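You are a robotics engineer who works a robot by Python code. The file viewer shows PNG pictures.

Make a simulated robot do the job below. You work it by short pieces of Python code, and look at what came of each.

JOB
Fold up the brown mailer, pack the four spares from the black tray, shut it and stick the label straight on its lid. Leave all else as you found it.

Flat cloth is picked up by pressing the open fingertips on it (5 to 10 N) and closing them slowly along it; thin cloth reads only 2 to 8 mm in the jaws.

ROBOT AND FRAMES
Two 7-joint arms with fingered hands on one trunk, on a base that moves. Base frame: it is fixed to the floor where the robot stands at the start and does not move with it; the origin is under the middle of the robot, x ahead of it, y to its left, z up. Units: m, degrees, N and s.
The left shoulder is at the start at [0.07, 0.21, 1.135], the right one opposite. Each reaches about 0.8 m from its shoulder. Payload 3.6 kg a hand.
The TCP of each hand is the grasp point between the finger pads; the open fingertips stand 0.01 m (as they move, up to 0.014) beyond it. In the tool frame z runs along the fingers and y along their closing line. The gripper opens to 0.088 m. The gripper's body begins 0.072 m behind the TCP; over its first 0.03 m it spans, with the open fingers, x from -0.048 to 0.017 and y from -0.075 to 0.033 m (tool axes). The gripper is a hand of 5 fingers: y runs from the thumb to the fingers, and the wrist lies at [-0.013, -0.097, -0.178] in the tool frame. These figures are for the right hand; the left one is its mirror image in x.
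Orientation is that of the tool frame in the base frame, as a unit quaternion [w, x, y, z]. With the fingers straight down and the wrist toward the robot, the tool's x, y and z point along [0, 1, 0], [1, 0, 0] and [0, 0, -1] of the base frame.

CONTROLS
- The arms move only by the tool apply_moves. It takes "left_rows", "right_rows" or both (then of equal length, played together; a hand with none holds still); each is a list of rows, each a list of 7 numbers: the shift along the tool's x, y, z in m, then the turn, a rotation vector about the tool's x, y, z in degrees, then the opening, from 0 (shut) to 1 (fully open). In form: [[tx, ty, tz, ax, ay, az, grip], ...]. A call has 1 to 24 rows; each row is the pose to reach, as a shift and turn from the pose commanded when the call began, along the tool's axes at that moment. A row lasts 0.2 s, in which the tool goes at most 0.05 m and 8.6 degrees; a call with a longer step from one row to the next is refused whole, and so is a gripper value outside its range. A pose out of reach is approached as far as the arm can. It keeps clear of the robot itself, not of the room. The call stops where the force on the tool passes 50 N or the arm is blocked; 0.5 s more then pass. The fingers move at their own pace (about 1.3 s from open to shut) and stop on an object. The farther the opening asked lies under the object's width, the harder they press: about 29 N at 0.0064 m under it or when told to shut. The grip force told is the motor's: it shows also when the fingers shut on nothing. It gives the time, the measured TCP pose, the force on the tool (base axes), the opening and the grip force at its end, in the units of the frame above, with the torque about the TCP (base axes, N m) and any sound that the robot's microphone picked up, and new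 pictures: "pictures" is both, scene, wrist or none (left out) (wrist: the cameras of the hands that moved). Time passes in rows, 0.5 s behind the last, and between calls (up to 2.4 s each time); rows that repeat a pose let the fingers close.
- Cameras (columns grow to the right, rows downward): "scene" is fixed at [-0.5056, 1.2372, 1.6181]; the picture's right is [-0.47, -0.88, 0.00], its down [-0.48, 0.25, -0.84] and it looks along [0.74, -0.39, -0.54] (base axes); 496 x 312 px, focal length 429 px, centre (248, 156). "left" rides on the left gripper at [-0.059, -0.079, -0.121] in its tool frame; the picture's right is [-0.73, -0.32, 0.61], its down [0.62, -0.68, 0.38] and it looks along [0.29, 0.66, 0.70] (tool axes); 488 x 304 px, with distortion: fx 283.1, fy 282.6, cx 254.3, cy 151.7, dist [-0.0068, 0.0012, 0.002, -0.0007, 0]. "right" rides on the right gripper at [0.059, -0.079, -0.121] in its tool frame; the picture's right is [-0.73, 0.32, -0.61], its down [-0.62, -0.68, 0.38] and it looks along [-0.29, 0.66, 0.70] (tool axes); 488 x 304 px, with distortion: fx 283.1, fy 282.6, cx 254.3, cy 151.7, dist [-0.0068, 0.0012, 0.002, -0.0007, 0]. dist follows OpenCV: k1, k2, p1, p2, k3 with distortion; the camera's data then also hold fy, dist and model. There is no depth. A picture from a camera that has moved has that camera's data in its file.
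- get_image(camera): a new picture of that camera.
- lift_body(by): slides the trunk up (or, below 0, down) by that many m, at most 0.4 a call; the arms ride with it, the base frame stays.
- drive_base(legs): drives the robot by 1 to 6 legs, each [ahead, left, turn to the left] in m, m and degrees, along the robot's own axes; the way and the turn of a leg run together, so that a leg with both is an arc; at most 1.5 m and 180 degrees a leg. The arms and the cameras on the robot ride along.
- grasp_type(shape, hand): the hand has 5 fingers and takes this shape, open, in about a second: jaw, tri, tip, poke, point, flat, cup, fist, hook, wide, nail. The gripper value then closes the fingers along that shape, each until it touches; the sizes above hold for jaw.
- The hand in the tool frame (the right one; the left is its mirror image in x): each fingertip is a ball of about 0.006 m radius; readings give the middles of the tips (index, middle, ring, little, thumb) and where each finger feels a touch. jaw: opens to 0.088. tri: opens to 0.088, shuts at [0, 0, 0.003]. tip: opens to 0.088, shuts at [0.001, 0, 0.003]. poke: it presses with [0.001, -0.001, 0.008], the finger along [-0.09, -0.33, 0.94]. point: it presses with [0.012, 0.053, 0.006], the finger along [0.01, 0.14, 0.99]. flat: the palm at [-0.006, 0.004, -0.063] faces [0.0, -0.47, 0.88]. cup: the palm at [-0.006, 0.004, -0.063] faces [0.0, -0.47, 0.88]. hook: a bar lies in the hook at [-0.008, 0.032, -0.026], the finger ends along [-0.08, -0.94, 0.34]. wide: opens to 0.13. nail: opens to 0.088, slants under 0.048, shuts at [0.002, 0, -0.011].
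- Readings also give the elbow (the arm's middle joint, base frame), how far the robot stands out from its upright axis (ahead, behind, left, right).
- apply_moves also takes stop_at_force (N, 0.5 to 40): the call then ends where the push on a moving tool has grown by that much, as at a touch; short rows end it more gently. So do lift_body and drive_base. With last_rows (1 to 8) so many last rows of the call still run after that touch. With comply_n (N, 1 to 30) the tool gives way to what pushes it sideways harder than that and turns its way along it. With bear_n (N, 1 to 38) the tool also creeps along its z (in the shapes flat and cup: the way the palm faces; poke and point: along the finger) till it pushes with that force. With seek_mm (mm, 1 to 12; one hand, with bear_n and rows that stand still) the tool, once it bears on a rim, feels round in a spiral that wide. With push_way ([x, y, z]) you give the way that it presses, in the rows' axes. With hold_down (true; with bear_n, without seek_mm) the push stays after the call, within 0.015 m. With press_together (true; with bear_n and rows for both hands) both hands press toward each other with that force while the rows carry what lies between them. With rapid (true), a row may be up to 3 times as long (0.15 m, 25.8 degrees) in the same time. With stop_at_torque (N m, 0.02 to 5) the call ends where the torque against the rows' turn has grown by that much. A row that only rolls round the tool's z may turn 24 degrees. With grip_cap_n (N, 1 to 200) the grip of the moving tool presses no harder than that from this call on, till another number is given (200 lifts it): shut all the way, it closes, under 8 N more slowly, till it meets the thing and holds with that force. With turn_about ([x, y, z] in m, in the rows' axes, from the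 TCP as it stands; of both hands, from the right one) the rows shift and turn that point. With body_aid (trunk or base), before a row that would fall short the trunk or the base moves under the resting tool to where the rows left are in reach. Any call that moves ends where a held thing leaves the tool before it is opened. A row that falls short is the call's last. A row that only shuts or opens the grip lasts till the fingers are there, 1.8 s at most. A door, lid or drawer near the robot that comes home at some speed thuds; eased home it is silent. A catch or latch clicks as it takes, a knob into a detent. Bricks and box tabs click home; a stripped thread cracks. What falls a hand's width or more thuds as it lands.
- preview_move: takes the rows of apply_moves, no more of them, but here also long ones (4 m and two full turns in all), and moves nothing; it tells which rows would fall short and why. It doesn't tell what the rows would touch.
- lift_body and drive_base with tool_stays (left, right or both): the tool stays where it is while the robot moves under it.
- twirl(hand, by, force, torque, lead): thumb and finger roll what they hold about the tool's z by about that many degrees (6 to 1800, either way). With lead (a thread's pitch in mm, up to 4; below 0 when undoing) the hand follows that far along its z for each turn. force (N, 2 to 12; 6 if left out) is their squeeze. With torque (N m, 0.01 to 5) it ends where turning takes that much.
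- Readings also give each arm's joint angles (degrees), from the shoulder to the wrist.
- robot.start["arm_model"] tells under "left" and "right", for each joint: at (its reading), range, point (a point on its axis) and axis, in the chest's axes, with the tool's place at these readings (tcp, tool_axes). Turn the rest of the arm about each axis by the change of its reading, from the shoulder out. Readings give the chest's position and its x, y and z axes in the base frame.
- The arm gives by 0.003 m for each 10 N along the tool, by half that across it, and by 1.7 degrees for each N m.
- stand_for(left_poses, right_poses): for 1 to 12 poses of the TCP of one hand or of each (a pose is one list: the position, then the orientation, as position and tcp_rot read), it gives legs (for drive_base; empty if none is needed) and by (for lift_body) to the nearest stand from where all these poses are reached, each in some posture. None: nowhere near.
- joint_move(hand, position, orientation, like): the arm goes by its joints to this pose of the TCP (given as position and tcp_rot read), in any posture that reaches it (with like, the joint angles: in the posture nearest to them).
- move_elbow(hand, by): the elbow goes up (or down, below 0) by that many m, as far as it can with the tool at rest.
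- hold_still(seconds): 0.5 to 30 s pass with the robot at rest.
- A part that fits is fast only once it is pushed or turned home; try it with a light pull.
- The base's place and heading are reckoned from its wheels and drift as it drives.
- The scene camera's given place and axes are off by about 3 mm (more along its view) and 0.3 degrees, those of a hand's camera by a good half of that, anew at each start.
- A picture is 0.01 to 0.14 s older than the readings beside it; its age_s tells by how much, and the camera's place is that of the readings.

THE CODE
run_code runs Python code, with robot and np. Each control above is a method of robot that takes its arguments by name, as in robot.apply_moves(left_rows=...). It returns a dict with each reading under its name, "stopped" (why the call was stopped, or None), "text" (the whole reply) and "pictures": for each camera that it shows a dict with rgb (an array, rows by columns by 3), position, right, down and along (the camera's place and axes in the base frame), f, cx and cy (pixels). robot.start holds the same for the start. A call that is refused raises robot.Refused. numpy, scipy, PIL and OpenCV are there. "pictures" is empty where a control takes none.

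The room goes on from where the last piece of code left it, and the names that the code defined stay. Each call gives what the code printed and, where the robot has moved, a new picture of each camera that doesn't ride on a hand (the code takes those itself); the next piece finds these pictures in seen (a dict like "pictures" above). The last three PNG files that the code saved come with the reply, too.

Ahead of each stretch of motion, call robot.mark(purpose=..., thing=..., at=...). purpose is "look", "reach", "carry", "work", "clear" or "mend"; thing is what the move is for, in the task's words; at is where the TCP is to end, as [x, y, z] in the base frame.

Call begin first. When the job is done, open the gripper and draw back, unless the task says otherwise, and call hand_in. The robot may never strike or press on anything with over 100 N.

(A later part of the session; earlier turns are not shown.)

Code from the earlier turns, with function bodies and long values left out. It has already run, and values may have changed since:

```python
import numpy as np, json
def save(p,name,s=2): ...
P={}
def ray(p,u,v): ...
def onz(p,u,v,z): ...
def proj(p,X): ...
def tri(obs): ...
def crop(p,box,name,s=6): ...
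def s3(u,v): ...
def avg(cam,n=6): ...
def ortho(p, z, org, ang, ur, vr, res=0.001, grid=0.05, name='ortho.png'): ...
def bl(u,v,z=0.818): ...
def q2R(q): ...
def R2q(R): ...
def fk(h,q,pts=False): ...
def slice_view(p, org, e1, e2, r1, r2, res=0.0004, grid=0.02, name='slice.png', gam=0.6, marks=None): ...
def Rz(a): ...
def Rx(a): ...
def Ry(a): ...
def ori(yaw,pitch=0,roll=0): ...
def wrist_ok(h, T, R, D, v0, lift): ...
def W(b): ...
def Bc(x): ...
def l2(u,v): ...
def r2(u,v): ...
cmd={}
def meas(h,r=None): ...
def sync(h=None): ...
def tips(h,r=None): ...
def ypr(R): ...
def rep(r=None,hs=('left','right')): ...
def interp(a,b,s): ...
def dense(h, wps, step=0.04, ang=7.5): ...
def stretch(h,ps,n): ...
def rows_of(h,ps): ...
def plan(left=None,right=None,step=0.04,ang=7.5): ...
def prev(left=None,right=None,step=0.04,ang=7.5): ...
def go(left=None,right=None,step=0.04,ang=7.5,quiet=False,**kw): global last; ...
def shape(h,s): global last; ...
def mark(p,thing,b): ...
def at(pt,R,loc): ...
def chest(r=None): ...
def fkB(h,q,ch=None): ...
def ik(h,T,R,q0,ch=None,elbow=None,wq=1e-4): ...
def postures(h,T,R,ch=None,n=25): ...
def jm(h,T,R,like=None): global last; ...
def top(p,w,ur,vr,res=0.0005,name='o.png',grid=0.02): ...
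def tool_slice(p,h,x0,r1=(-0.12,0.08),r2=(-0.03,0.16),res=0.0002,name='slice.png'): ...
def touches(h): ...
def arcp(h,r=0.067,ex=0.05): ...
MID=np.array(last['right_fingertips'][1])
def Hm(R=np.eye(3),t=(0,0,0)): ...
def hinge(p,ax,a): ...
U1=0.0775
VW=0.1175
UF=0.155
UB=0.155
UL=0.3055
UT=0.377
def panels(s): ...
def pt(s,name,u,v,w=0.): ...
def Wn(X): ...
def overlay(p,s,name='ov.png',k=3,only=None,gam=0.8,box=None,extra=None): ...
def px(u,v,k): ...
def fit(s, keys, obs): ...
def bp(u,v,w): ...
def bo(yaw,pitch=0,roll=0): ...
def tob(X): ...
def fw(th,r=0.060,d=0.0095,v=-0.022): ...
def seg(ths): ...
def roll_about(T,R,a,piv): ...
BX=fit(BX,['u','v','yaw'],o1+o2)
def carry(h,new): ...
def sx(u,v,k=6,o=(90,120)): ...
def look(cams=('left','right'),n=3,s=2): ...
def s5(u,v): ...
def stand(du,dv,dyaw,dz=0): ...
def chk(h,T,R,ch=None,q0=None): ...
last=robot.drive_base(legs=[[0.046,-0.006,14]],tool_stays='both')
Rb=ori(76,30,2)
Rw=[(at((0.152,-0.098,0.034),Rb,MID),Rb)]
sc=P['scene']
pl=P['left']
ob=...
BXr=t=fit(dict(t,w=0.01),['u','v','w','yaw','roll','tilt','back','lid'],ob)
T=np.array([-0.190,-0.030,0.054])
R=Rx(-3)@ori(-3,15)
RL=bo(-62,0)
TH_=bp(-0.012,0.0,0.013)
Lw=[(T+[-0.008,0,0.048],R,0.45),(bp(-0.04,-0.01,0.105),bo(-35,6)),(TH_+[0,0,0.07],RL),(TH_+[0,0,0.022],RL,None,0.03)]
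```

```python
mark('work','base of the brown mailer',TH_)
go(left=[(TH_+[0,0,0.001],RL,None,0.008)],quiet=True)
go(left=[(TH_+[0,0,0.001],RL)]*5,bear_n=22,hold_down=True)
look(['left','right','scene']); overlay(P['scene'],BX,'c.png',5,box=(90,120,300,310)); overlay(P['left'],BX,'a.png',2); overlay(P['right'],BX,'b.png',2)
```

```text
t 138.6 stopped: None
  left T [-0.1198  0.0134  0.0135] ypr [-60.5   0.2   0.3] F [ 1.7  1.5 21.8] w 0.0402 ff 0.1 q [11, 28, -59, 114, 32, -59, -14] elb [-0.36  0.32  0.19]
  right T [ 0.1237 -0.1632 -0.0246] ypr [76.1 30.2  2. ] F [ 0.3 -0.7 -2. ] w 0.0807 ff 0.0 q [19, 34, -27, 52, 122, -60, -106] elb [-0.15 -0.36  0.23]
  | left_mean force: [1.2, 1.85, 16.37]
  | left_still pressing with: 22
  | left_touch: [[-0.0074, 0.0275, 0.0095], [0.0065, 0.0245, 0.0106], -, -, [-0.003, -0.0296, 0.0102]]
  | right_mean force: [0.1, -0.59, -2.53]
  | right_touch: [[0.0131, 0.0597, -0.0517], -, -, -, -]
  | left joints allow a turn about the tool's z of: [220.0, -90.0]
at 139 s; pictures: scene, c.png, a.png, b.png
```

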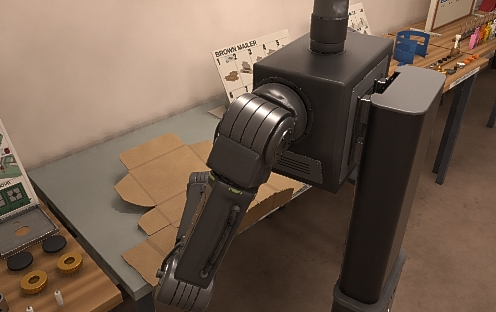

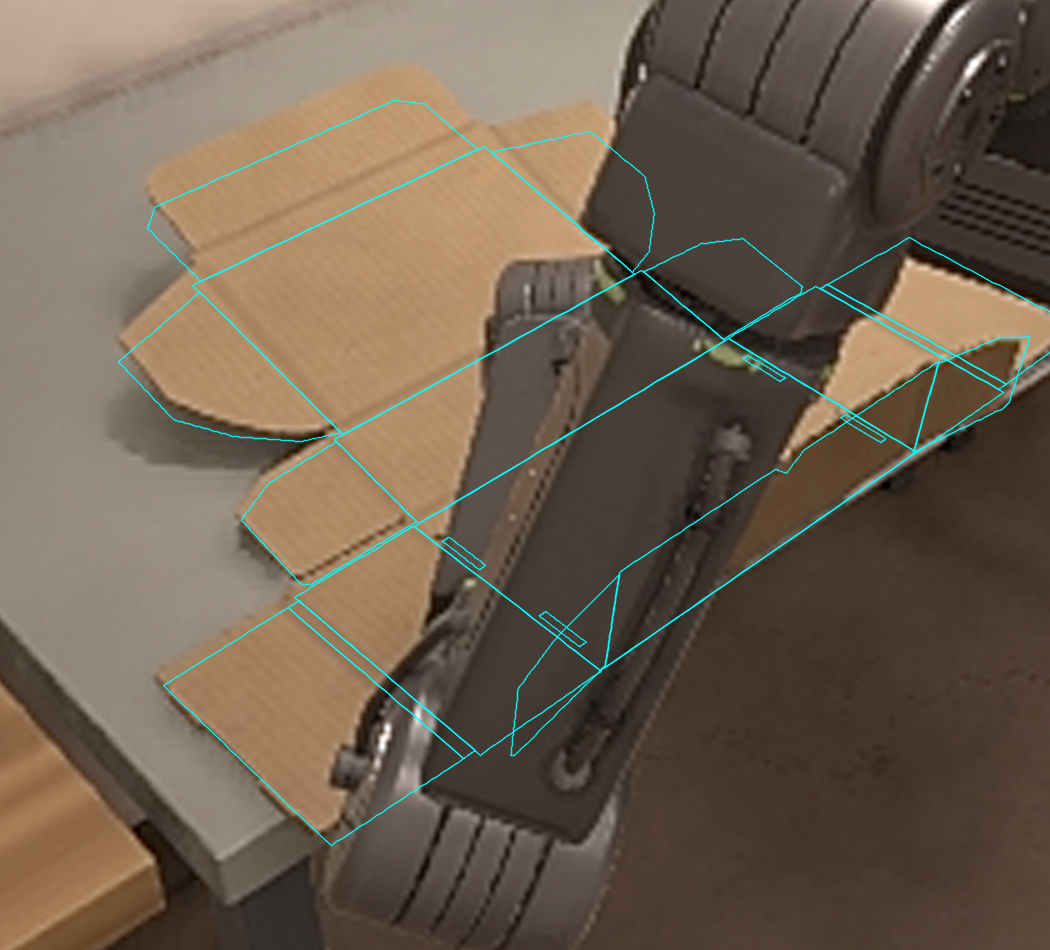

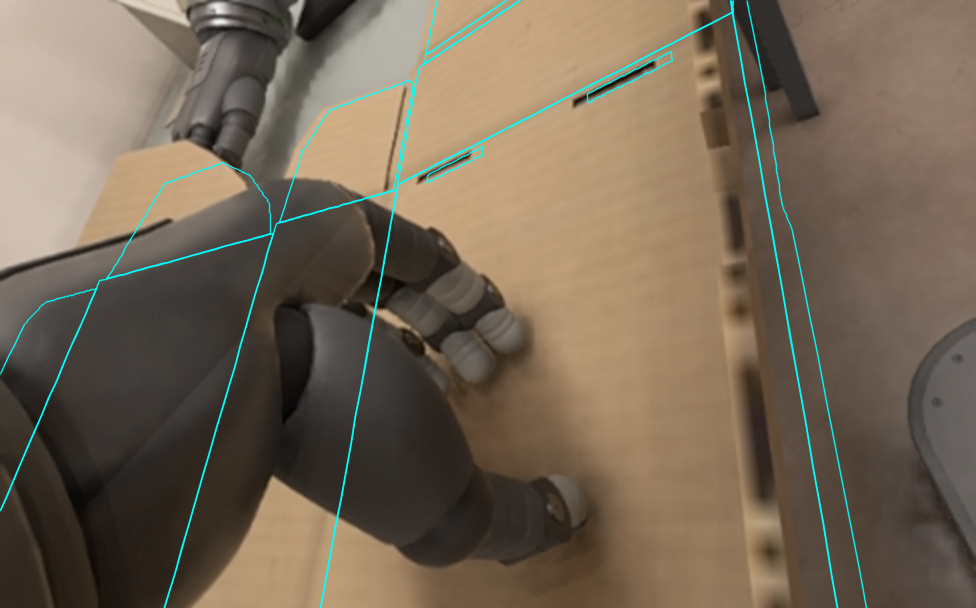

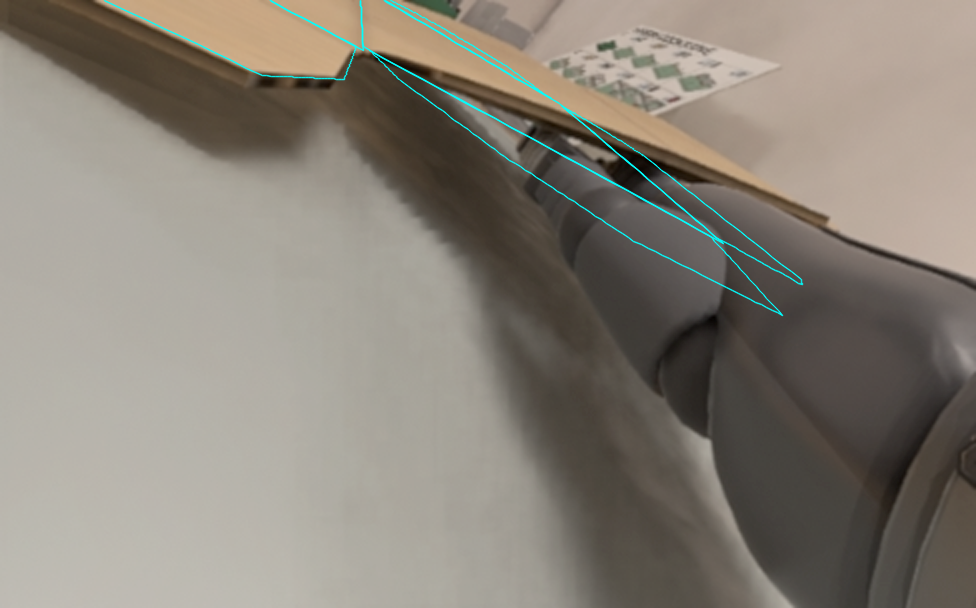

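```python
sc=P['scene'];pl=P['left'];pr=P['right']
ob=[(pl,px(420,180,2),'base',(0.057,-0.115)),(pl,px(470,156,2),'base',(0.025,-0.115)),(pl,px(574,103,2),'base',(-0.025,-0.115)),(pl,px(656,63,2),'base',(-0.057,-0.115)),(pl,px(386,190,2),'base',(0.079,-0.118)),(sc,s5(158,678),'iL',(0.072,0.2815)),(sc,s5(406,519),'base',(0.079,0.119)),(pl,px(322,570,2),'base',(U1,0.1),(U1,-0.1))]
BX=fit(BX,['u','v','yaw'],ob)
BX=fit(BX,['front'],[(pl,px(722,170,2),'front',(-UF,0.1),(-UF,-0.1)),(pl,px(752,580,2),'front',(-UF,0.1),(-UF,-0.1))])
BX=fit(BX,['back','lid','wR'],[(sc,s5(146,190),'tuck',(UT-0.007,0.104)),(sc,s5(196,254),'lid',(UL,0.108)),(sc,s5(118,340),'wL',(0.277,0.1795)),(sc,s5(170,403),'wL',(0.221,0.1795)),(sc,s5(340,428),'lid',(UB,0.114)),(pl,px(187,141,2),'wR',(0.221,-0.1795)),(pl,px(120,154,2),'wR',(0.277,-0.1795)),(pl,px(326,106,2),'ebR',(0.138,-0.191))])
# sphere model of the hand (right; left mirrored in x)
def hand_spheres(h,shp,ft=None):
    sg=1 if h=='right' else -1
    ft=np.array(last[h+'_fingertips'] if ft is None else ft)*[sg,1,1]; S=[]
    mcp=np.array([[0.006,0.024,-0.066],[-0.009,0.027,-0.066],[-0.023,0.024,-0.066],[-0.036,0.017,-0.068]]); Ls=[0.074,0.081,0.076,0.064]
    for i in range(4):
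        a,b=mcp[i],ft[i]; d=np.linalg.norm(b-a); e=(b-a)/d; n=np.cross(e,[1,0,0]); n=n/np.linalg.norm(n)
        bul=np.sqrt(max(0,(Ls[i]/2)**2-(d/2)**2))*0.85
        for s in np.linspace(0,1,9): S.append((a+(b-a)*s+n*bul*(1-abs(2*s-1)**1.5),0.0085-0.0025*s,'f%d_%.1f'%(i,s)))
    a=np.array([0.004,-0.026,-0.079]); b=ft[4]; d=np.linalg.norm(b-a); e=(b-a)/d; n=-np.cross(e,[1,0,0]); bul=np.sqrt(max(0,0.044**2-(d/2)**2))*0.7*(shp!='flat')
    for s in np.linspace(0,1,10): S.append((a+(b-a)*s+n*bul*(1-abs(2*s-1)**1.5),0.013 if s<0.4 else 0.009 if s<0.85 else 0.0065,'th_%.1f'%s))
    for x in (0.001,-0.015,-0.031):
        for y,z in ((0.012,-0.073),(-0.008,-0.082),(-0.028,-0.094)): S.append((np.array([x,y,z]),0.0145,'palm'))
    ax=np.array([0,0.604,0.797]); wc=np.array([-0.013,-0.097,-0.178]); e1=np.array([1.,0,0]); e2=np.cross(ax,e1)
    for l in (0.065,0.085):
        for k in range(8): S.append((wc+ax*l+0.024*(np.cos(k*np.pi/4)*e1+np.sin(k*np.pi/4)*e2),0.01,'flange'))
    S+=[(wc+ax*0.035,0.035,'wrist'),(wc,0.045,'wrist'),(np.array([0.061,-0.085,-0.128]),0.021,'cam'),(np.array([0.04,-0.085,-0.135]),0.012,'cam')]
    return np.array([s[0]*[sg,1,1] for s in S]),np.array([s[1] for s in S]),[s[2] for s in S]
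def poly_dist(Q,poly):
    poly=np.array(poly); d=np.full(len(Q),9.); ins=np.zeros(len(Q),bool)
    for i in range(len(poly)):
        a,b=poly[i],poly[(i+1)%len(poly)]; t=np.clip((Q-a)@(b-a)/((b-a)@(b-a)),0,1); d=np.minimum(d,np.linalg.norm(Q-a-t[:,None]*(b-a),axis=1))
        ins^=((a[1]>Q[:,1])!=(b[1]>Q[:,1]))&(Q[:,0]<(b[0]-a[0])*(Q[:,1]-a[1])/(b[1]-a[1]+1e-12)+a[0])
    return np.where(ins,0,d)
def clear(H,T,R,s,skip=(),n=4):
    X=np.array(T)+H[0]@R.T; out=[]
    for k,(M,poly) in panels(s).items():
        if k.startswith('slot') or k in skip: continue
        Q=(X-M[:3,3])@M[:3,:3]; d=np.hypot(poly_dist(Q[:,:2],poly),np.maximum(0,np.abs(Q[:,2]+0.0015)-0.0015))-H[1]; i=d.argmin()
        out.append((round(float(d[i]),4),k,H[2][i],Q[i].round(3).tolist()))
    d=X[:,2]-H[1]; i=d.argmin(); out.append((round(float(d[i]),4),'table',H[2][i]))
    return sorted(out)[:n]
HR=hand_spheres('right','flat'); print(clear(HR,*meas('right'),BX))
overlay(pl,BX,'a.png',2); overlay(sc,BX,'c.png',5,box=(90,120,300,310))
```

```text
{'u': -0.1007, 'v': 0.0117, 'yaw': 1.374} res [-0.7  0.7  1.1 -0.9  0.2 -0.1 -0.1 -0.6  0.5  1.4  0.   0.4  0.6 -0.
  1.7]
{'front': 79.4696} res [ 5.1 -4. ]
{'back': 13.858, 'lid': 5.1515, 'wR': 11.0169} res [-1.5 -1.2 -0.6  0.2 -1.  -0.5 -0.4 -0.  -1.2  0.2 -0.2  0.3 -1.2  2.2
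 -2.6  2.6]
[(-0.0039, 'wR', 'f0_0.5', [0.228, -0.155, -0.006]), (0.0092, 'lid', 'f0_1.0', [0.23, -0.123, -0.013]), (0.0151, 'table', 'flange'), (0.0419, 'ebR', 'th_0.8', [0.201, -0.171, 0.002])]
at 139 s; pictures: a.png, c.png
```

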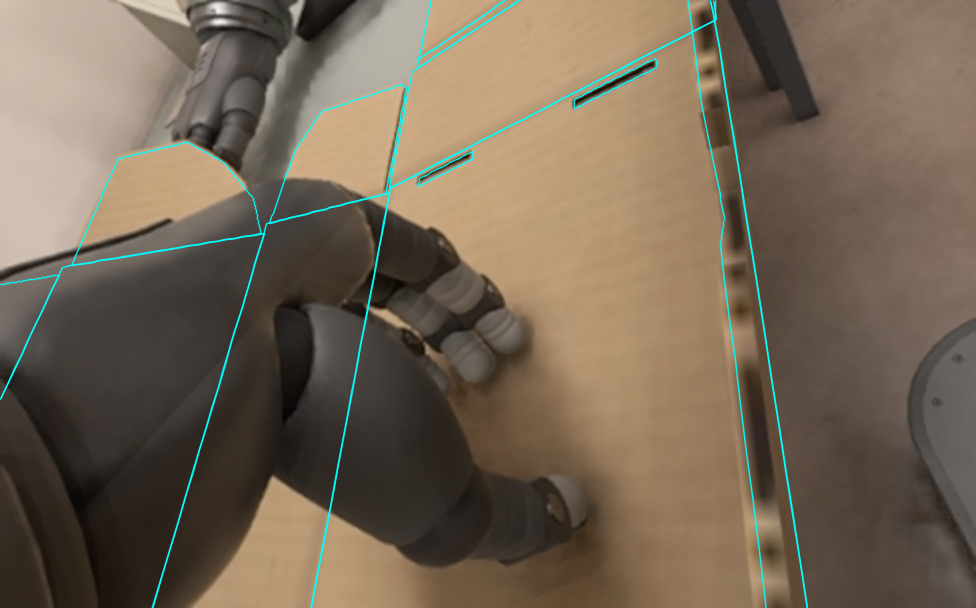

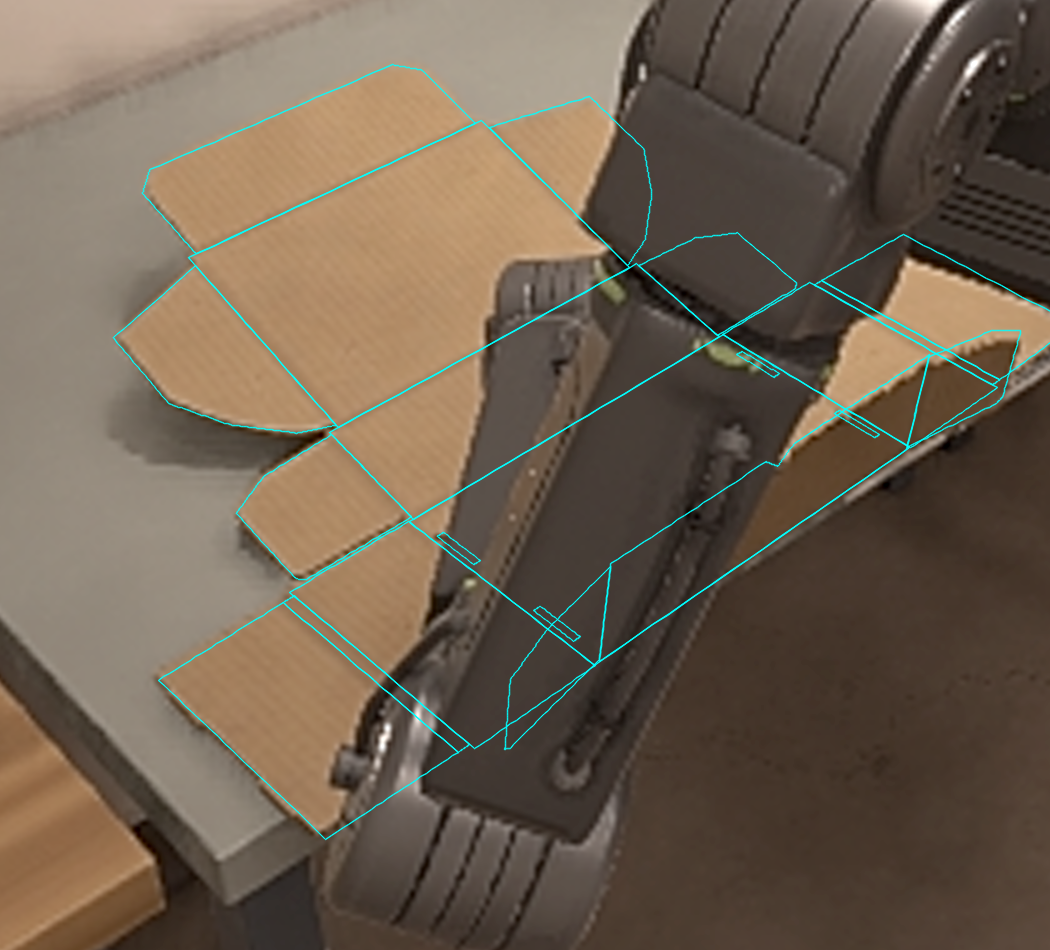

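```python
THF=np.array(last['right_fingertips'][4])
def push_pose(H,loc,s,panel,uv,R,only,d0=0.06):
    M=panels(s)[panel][0]; n=M[:3,2]; p0=(M@np.array([uv[0],uv[1],0,1.]))[:3]
    skip=[k for k in panels(s) if k not in only]; d=d0
    for i in range(30):
        T=p0-n*d-R@np.array(loc); c=[x for x in clear(H,T,R,s,skip=skip,n=9) if x[1]!='table'][0]
        if abs(c[0])<0.0003: break
        d-=c[0]*0.9
    return T,c
def lid_wp(th,lid=6,wing=7):
    k=np.clip((th-14)/36,0,1); R=bo(np.interp(th,[14,50,90,140],[75,86,90,88]),np.interp(th,[14,50,90,120,140],[30,24,18,12,6]),np.interp(th,[14,100,140],[2,0,12]))
    s=dict(BX,back=th,lid=lid,wR=wing); T,c=push_pose(HR,THF,s,'lid',(0.2+0.04*k,-0.155+0.03*k),R,('lid','wR','tuck'))
    return T,R,c,s
HL=hand_spheres('left','jaw'); q=None
for th in (14,25,36,48,60,75,90,105,120,135):
    T,R,c,s=lid_wp(th); print(th,T.round(3),c,clear(HR,T,R,s,skip=('lid','wR','tuck'),n=1),clear(HL,*meas('left'),s,skip=('base','front'),n=2)[1]); q=chk('right',T,R,None,q)
```

```text
14 [ 0.126 -0.166 -0.03 ] (0.0001, 'wR', 'f0_0.4', [0.227, -0.167, -0.011]) [(0.0104, 'table', 'flange')] (0.0491, 'back', 'f3_1.0', [0.033, -0.005, 0.032])
right [20, 34, -27, 49, 122, -61, -108] 0.0 [-0.15 -0.36  0.23]
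25 [ 0.129 -0.158  0.002] (0.0001, 'wR', 'th_1.0', [0.212, -0.145, -0.01]) [(0.0451, 'table', 'flange')] (0.0491, 'back', 'f3_1.0', [0.04, -0.005, 0.04])
right [21, 37, -30, 58, 119, -60, -100] 0.0 [-0.15 -0.37  0.24]
36 [ 0.127 -0.149  0.032] (0.0001, 'wR', 'th_1.0', [0.224, -0.136, -0.01]) [(0.0658, 'back', 'th_1.0', [0.225, -0.137, 0.001])] (0.0491, 'back', 'f3_1.0', [0.048, -0.005, 0.047])
right [22, 41, -32, 66, 116, -60, -93] 0.0 [-0.14 -0.39  0.25]
48 [ 0.117 -0.139  0.066] (0.0001, 'wR', 'th_1.0', [0.238, -0.126, -0.01]) [(0.0771, 'back', 'th_1.0', [0.238, -0.127, 0.001])] (0.0491, 'back', 'f3_1.0', [0.059, -0.005, 0.052])
right [23, 45, -34, 75, 114, -60, -86] 0.0 [-0.14 -0.4   0.26]
60 [ 0.092 -0.139  0.089] (0.0001, 'wR', 'th_1.0', [0.24, -0.124, -0.01]) [(0.0792, 'back', 'th_1.0', [0.24, -0.125, 0.001])] (0.0491, 'back', 'f3_1.0', [0.07, -0.005, 0.055])
right [20, 50, -34, 86, 113, -57, -79] 0.0 [-0.15 -0.43  0.28]
75 [ 0.054 -0.141  0.106] (0.0001, 'wR', 'th_1.0', [0.24, -0.124, -0.01]) [(0.0792, 'back', 'th_1.0', [0.24, -0.125, 0.001])] (0.0487, 'back', 'f3_1.0', [0.084, -0.005, 0.055])
right [15, 57, -34, 99, 111, -53, -74] 0.0 [-0.17 -0.45  0.3 ]
90 [ 0.013 -0.143  0.113] (0.0001, 'wR', 'th_1.0', [0.24, -0.124, -0.01]) [(0.073, 'back', 'f0_1.0', [0.231, -0.089, -0.023])] (0.0421, 'back', 'f3_0.5', [0.129, -0.01, 0.049])
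right [10, 63, -34, 109, 109, -48, -70] 0.0 [-0.19 -0.48  0.32]
105 [-0.031 -0.148  0.108] (0.0001, 'wR', 'th_1.0', [0.24, -0.124, -0.01]) [(0.0632, 'back', 'f1_1.0', [0.216, -0.079, -0.036])] (0.0187, 'lid', 'wrist', [0.301, 0.094, 0.064])
right [5, 69, -35, 118, 105, -42, -64] 0.0 [-0.2  -0.49  0.34]
120 [-0.074 -0.151  0.091] (0.0001, 'wR', 'th_1.0', [0.24, -0.124, -0.01]) [(0.0449, 'back', 'f2_1.0', [0.191, -0.091, -0.039])] (-0.0404, 'lid', 'wrist', [0.308, 0.094, 0.004])
right [1, 72, -38, 122, 100, -38, -58] 0.0 [-0.21 -0.5   0.35]
135 [-0.111 -0.156  0.068] (0.0, 'lid', 'f0_1.0', [0.211, -0.092, -0.009]) [(0.0238, 'back', 'f2_1.0', [0.179, -0.093, -0.021])] (-0.0074, 'tuck', 'cam', [0.303, 0.058, 0.004])
right [-1, 71, -42, 124, 92, -39, -50] 0.0 [-0.21 -0.5   0.35]
at 139 s; pictures: none, as the robot has not moved
```

```python
Rw=[lid_wp(th)[:2] for th in (22,30,38,46,54,62,70,78,86,92,92,92)]
mark('work','back wall of the brown mailer',Rw[-1][0])
prev(None,Rw); go(right=Rw)
look(['left','right','scene']); t=dict(BX,back=92,lid=6,wR=7)
overlay(P['scene'],t,'c.png',5,box=(90,70,320,300)); overlay(P['left'],t,'a.png',2); overlay(P['right'],t,'b.png',2)
```

```text
12 rows; every row is in reach
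right fingertips at the last pose, as now bent (base frame): [[0.465, 0.812, 0.976], [0.48, 0.828, 0.975], [0.5, 0.824, 0.973], [0.524, 0.813, 0.981], [0.453, 0.771, 0.986]]
t 141.8 stopped: None
  left T [-0.1196  0.0131  0.0135] ypr [-60.8  -0.    0.3] F [ 0.4 -0.2 19.2] w 0.0404 ff 0.2 q [12, 28, -59, 114, 32, -59, -14] elb [-0.35  0.32  0.19]
  right T [ 0.0076 -0.1433  0.1142] ypr [91.2 17.6  0.2] F [ 1.7 -0.2 -0.1] w 0.0 ff 0.1 q [10, 65, -35, 110, 110, -46, -70] elb [-0.19 -0.48  0.33]
  | left_mean force: [0.55, 0.57, 21.25]
  | left_still pressing with: 22
  | left_touch: [-, [0.0062, 0.0259, 0.01], -, -, [-0.0023, -0.0305, 0.0098]]
  | right_mean force: [0.77, 0.53, 0.51]
  | right_touch: [-, -, -, -, [0.0411, 0.0528, -0.0405]]
  | right joints allow a turn about the tool's z of: [20.0, -160.0]
at 142 s; pictures: scene, c.png, a.png, b.png
```

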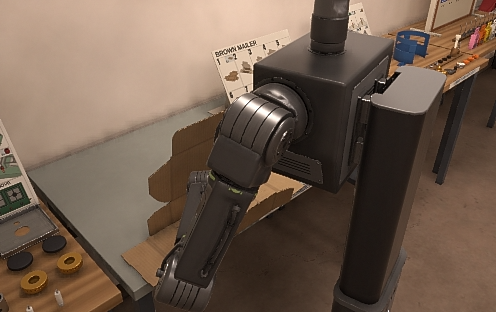

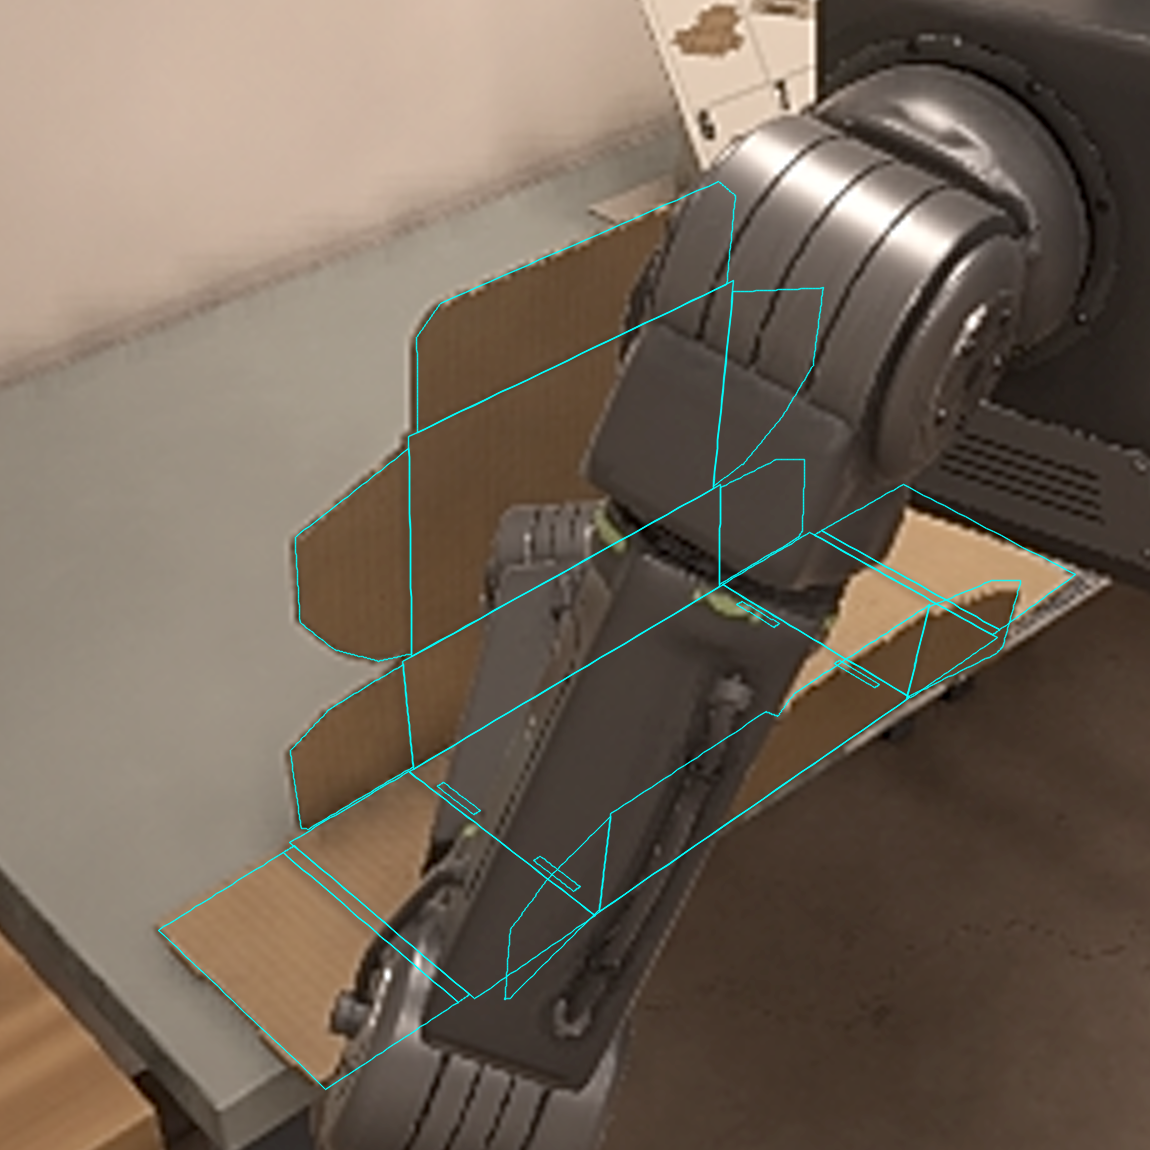

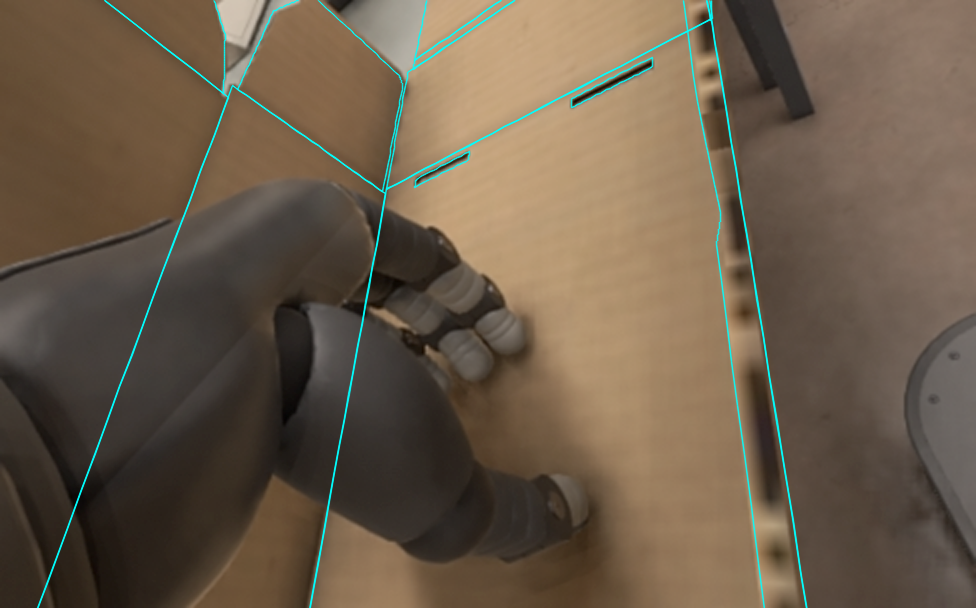

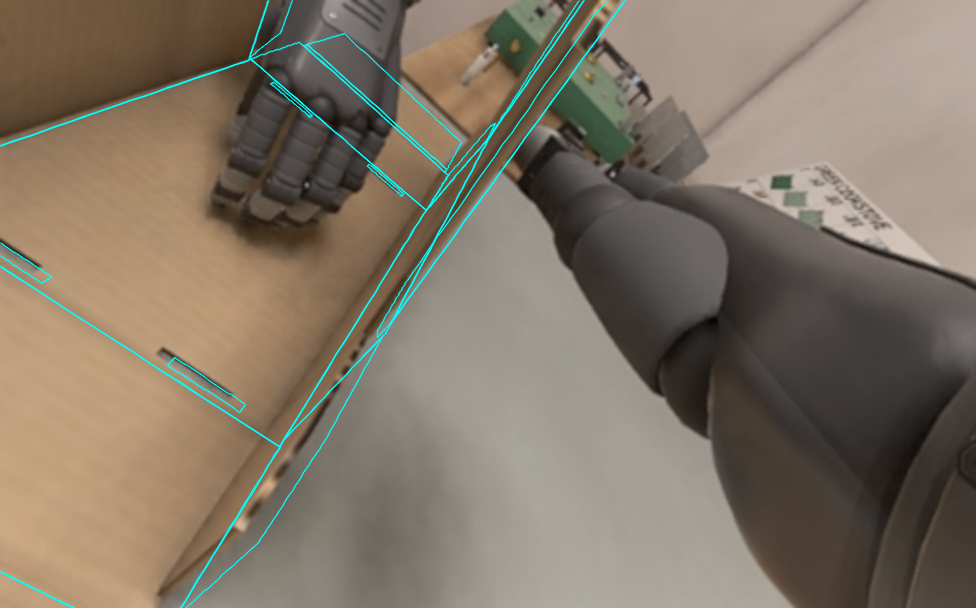

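```python
go(right=[lid_wp(th,3,3)[:2] for th in (80,68,58,50)],quiet=True)
RL=bo(-35,0); TH_=bp(0.014,0.248,0.013)
mark('reach','left flap of the brown mailer',TH_)
Lw=[(cmd['left'][0]+[0,0.005,0.025],None),(bp(0.0,0.15,0.04),bo(-55,0)),(TH_+[0,0,0.01],RL,0.6)]
prev(Lw); go(Lw,quiet=True)
go(left=[(TH_+[0,0,0.001],RL,None,0.005)]+[(TH_+[0,0,0.001],RL)]*4,bear_n=22,hold_down=True)
look(['left','right','scene']); t=dict(BX,back=50,lid=3,wR=3)
overlay(P['scene'],t,'c.png',5,box=(90,70,320,300)); overlay(P['left'],t,'a.png',2); overlay(P['right'],t,'b.png',2)
HL=hand_spheres('left','jaw')
for th in (90,105,120,135): print(th,clear(HL,*meas('left'),dict(BX,back=th,lid=10),skip=('base','iL','sL','oL'),n=3)[1:])
```

```text
8 rows; every row is in reach
left fingertips at the last pose, as now bent (base frame): [[0.309, 1.097, 0.836], [0.313, 1.111, 0.836], [0.317, 1.124, 0.839], [0.323, 1.136, 0.849], [0.26, 1.118, 0.838]]
t 148.0 stopped: None
  left T [-0.0903  0.2601  0.0131] ypr [-33.3   0.4  -0. ] F [ 1.2  2.9 22.3] w 0.0539 ff 0.0 q [4, 57, -40, 111, 52, -38, -11] elb [-0.42  0.43  0.29]
  right T [ 0.1151 -0.1393  0.0688] ypr [87.4 24.2  1.1] F [-0.1  1.3 -0.1] w 0.0 ff 0.0 q [23, 45, -34, 76, 114, -60, -85] elb [-0.14 -0.4   0.27]
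  | left_mean force: [0.8, 2.21, 24.9]
  | left_still pressing with: 22
  | left_touch: [[-0.0083, 0.035, 0.0103], [0.0084, 0.0316, 0.0101], -, -, [-0.0023, -0.0368, 0.0088]]
  | right_mean force: [0.42, 0.01, -0.06]
  | left joints allow a turn about the tool's z of: [210.0, -100.0]
90 [(0.0338, 'ebL', 'f1_0.5', [0.121, 0.229, 0.017]), (0.0781, 'wL', 'f0_0.0', [0.162, 0.23, 0.045])]
105 [(0.0305, 'ebL', 'f0_0.5', [0.127, 0.222, 0.021]), (0.0655, 'wL', 'palm', [0.176, 0.241, 0.026])]
120 [(0.0249, 'ebL', 'f0_0.5', [0.131, 0.222, 0.007]), (0.0613, 'wL', 'palm', [0.176, 0.241, 0.0])]
135 [(0.0243, 'ebL', 'f0_0.5', [0.131, 0.222, -0.007]), (0.0484, 'wL', 'cam', [0.294, 0.247, -0.004])]
at 148 s; pictures: scene, c.png, a.png, b.png
```

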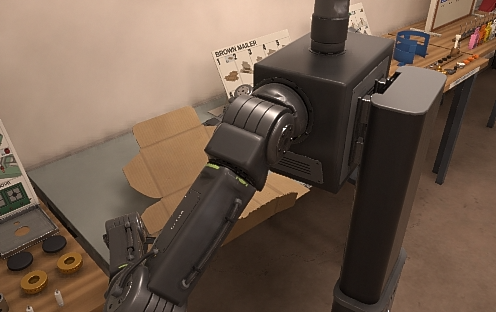

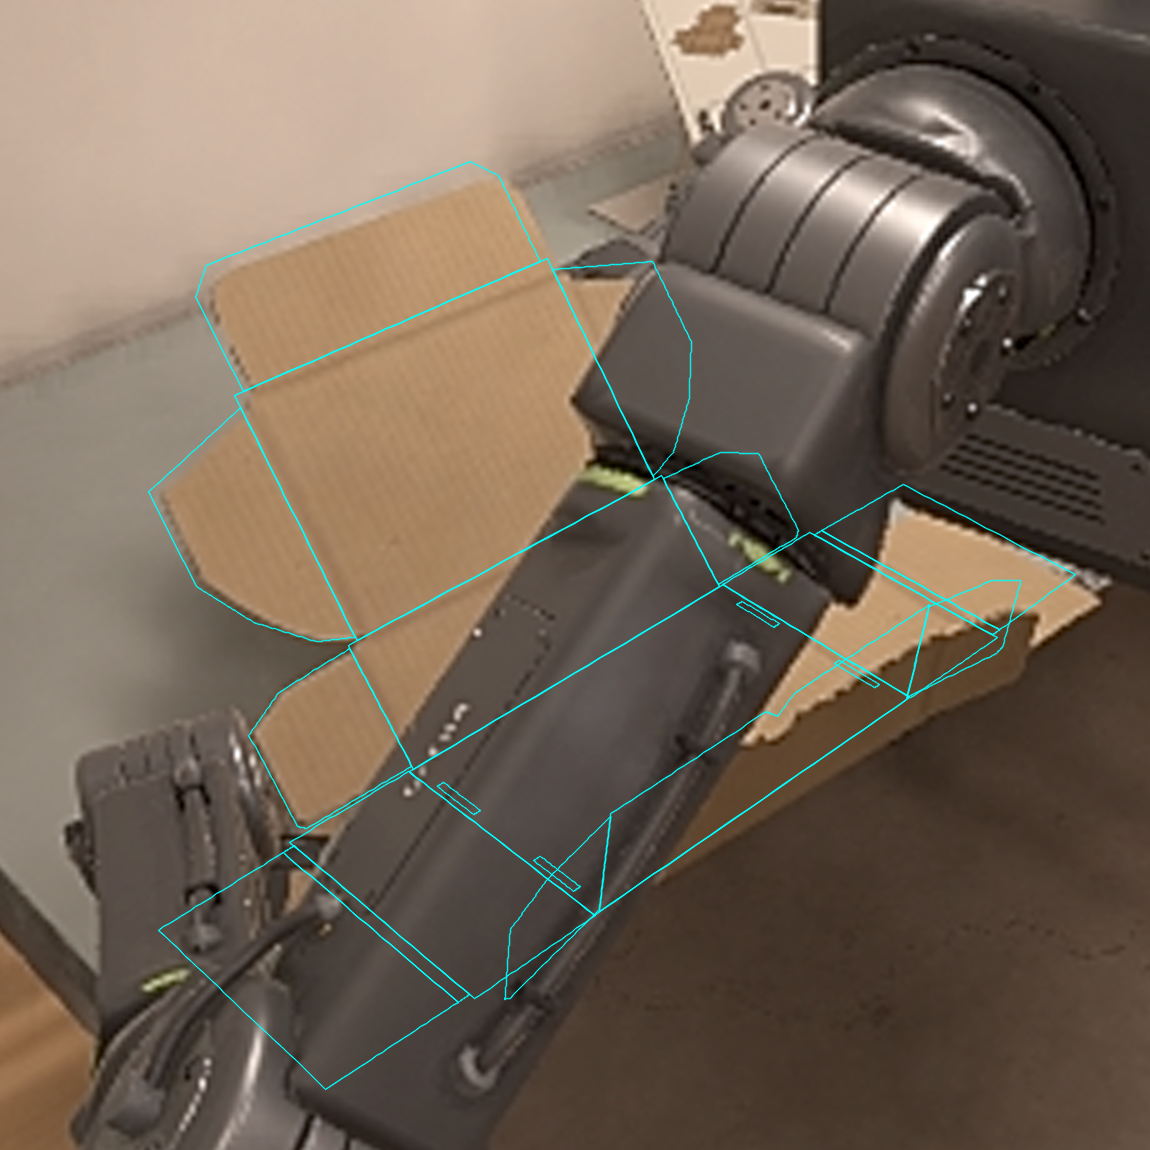

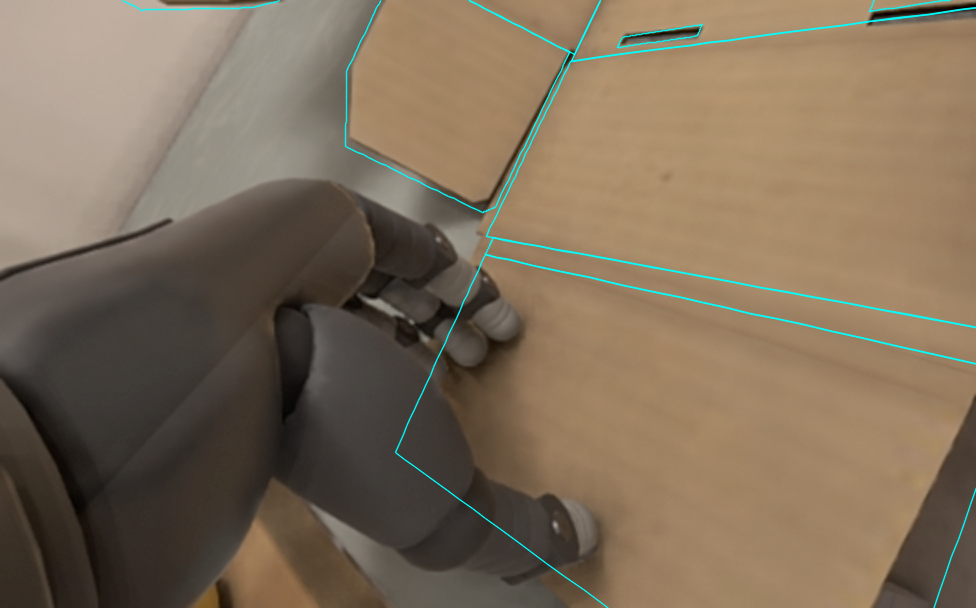

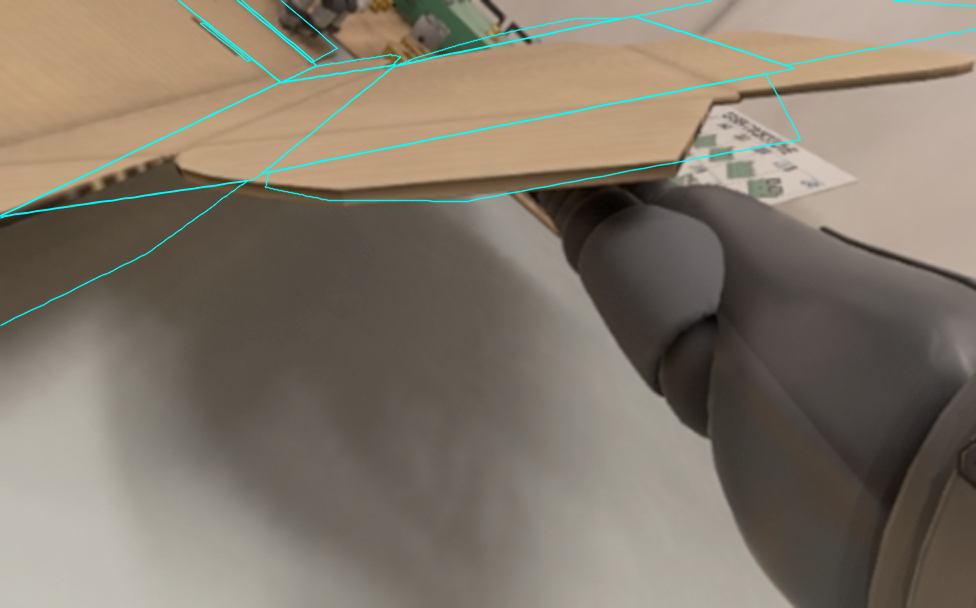

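```python
sc=P['scene'];pl=P['left'];pr=P['right']
def s7(u,v): return sx(u,v,5,(90,70))
ob=[(pl,px(620,41,2),'base',(0.057,0.115)),(pl,px(701,32,2),'base',(0.025,0.115)),(pl,px(870,19,2),'base',(-0.025,0.115)),(sc,s7(1100,601),'iR',(-0.072,-0.2815)),(pl,px(930,480,2),'iL',(-0.074,0.2055),(-0.072,0.2815))]
BX=fit(BX,['u','v','yaw'],ob[:4])
BX=fit(dict(BX,back=50),['back','lid'],[(sc,s7(158,494),'wL',(0.277,0.1795)),(sc,s7(198,584),'wL',(0.221,0.1795)),(sc,s7(250,393),'lid',(UL,0.108)),(pl,px(350,138,2),'ebL',(0.138,0.191)),(sc,s7(250,735),'ebL',(0.138,0.191))])
print(clear(HR,*meas('right'),BX))
overlay(sc,BX,'c.png',5,box=(90,70,320,300)); overlay(pr,BX,'b.png',2)
Rw=[lid_wp(th)[:2] for th in (56,66,76,86,96,106,115,123,130,135,135,135)]
prev(None,Rw)
```

```text
{'u': -0.1092, 'v': 0.0147, 'yaw': -2.3978} res [ 1.1 -0.3 -0.5  0.7 -0.2 -0.2  0.2 -0.5]
{'back': 45.3487, 'lid': 2.789} res [-0.7 -1.1  0.4 -0.5 -0.3  0.3 -0.5  0.7 -0.1 -1.3]
[(-0.004, 'wR', 'th_1.0', [0.25, -0.116, -0.006]), (-0.0004, 'lid', 'th_1.0', [0.25, -0.117, -0.004]), (0.0256, 'tuck', 'f0_0.5', [0.276, -0.113, -0.016]), (0.0883, 'back', 'th_1.0', [0.25, -0.117, 0.0])]
13 rows; every row is in reach
right fingertips at the last pose, as now bent (base frame): [[0.346, 0.778, 0.92], [0.362, 0.79, 0.913], [0.381, 0.784, 0.91], [0.405, 0.772, 0.917], [0.333, 0.739, 0.938]]
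at 148 s; pictures: scene, c.png, b.png
```

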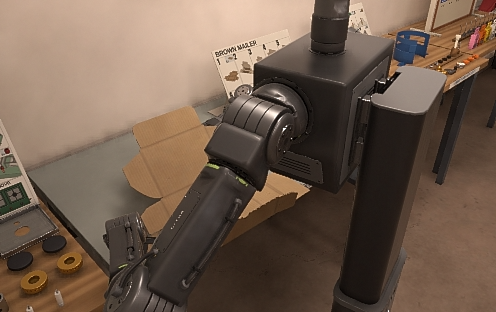

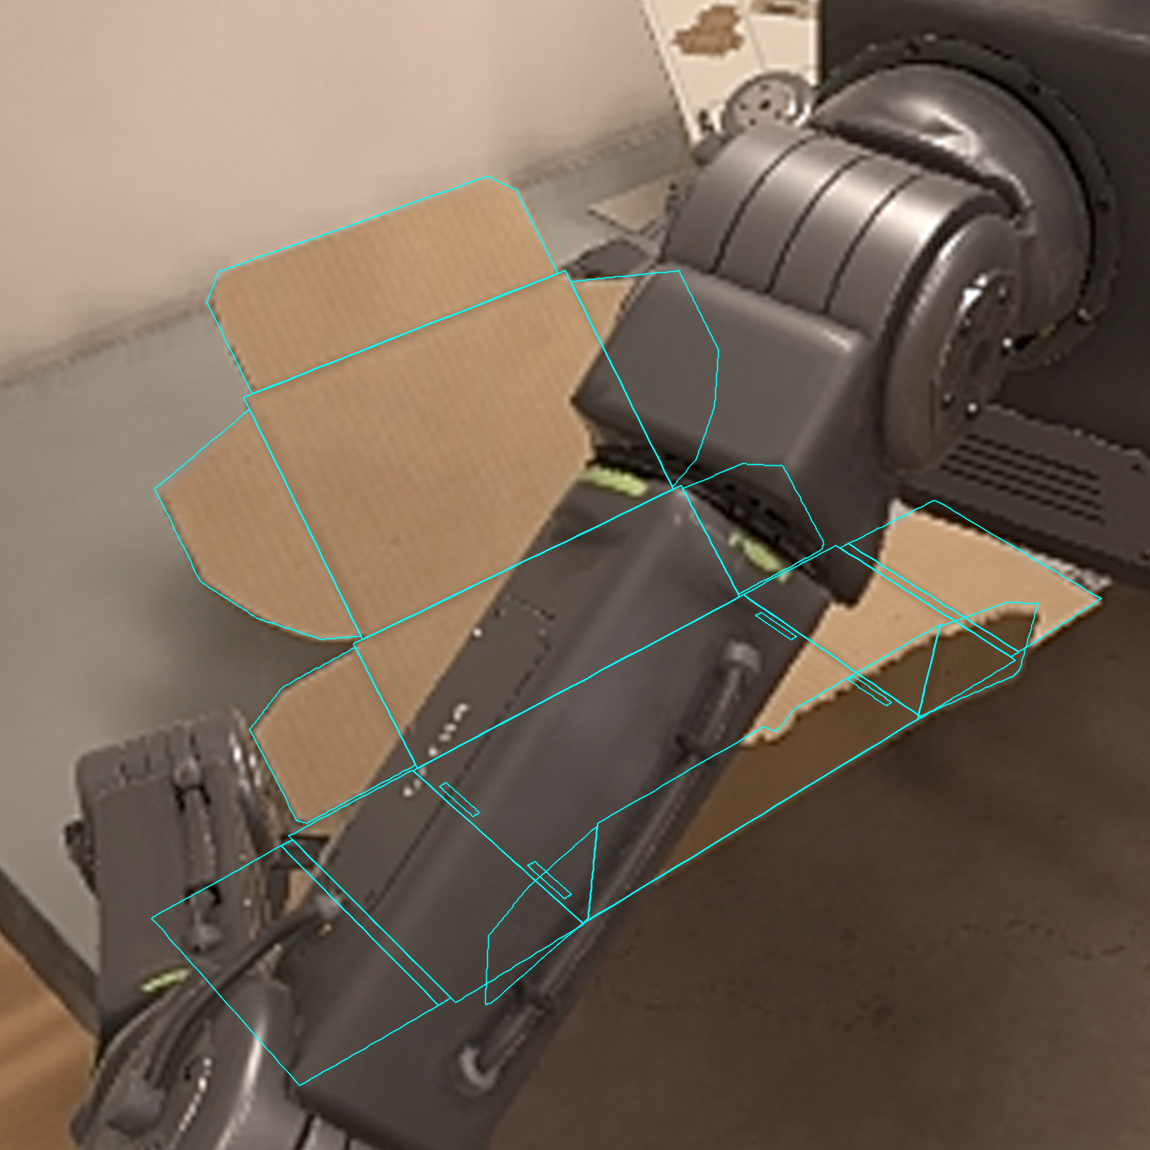

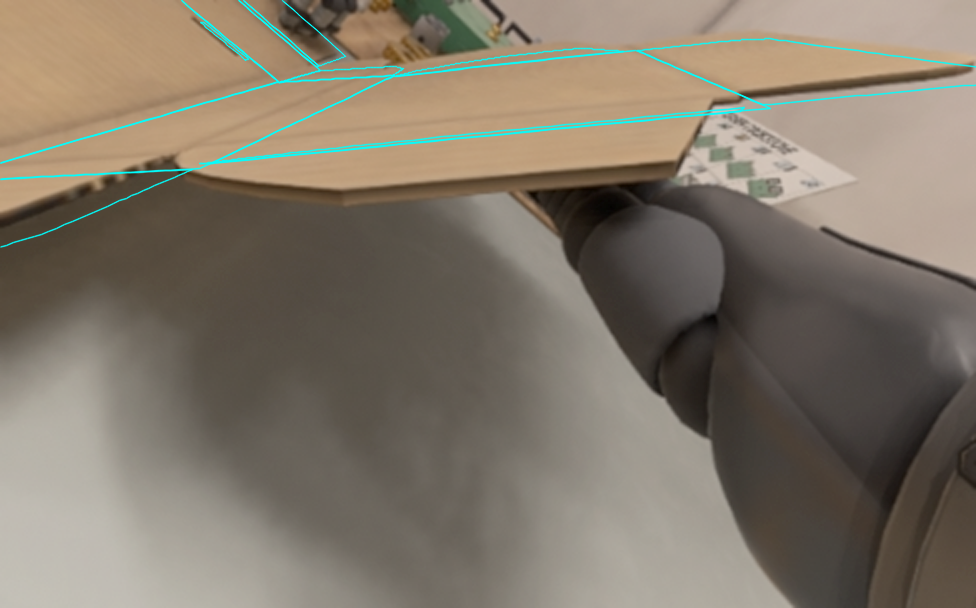

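```python
BX['wR']=0
mark('work','back wall of the brown mailer',Rw[-1][0])
go(right=Rw)
look(['left','right','scene']); t=dict(BX,back=135,lid=6,wR=3)
overlay(P['scene'],t,'c.png',5,box=(90,70,320,300)); overlay(P['left'],t,'a.png',2); overlay(P['right'],t,'b.png',2)
```

```text
t 151.3 stopped: None
  left T [-0.0903  0.2591  0.0129] ypr [-33.4   0.5   0.2] F [ 2.   2.3 22.3] w 0.0532 ff 0.1 q [4, 57, -40, 111, 52, -38, -11] elb [-0.42  0.43  0.28]
  right T [-0.1326 -0.1527  0.0693] ypr [85.9  7.6 10.4] F [ 0.9 -0.1  0.5] w 0.0 ff 0.2 q [-5, 74, -42, 128, 85, -32, -42] elb [-0.22 -0.51  0.36]
  | left_mean force: [1.08, 2.96, 23.4]
  | left_still pressing with: 22
  | left_touch: [-, [0.0067, 0.0328, 0.0093], -, -, [-0.002, -0.0369, 0.0096]]
  | right_mean force: [0.71, 0.09, 0.37]
  | right_touch: [-, -, -, -, [0.0416, 0.0475, -0.033]]
  | right joints allow a turn about the tool's z of: [10.0, -220.0]
at 151 s; pictures: scene, c.png, a.png, b.png
```

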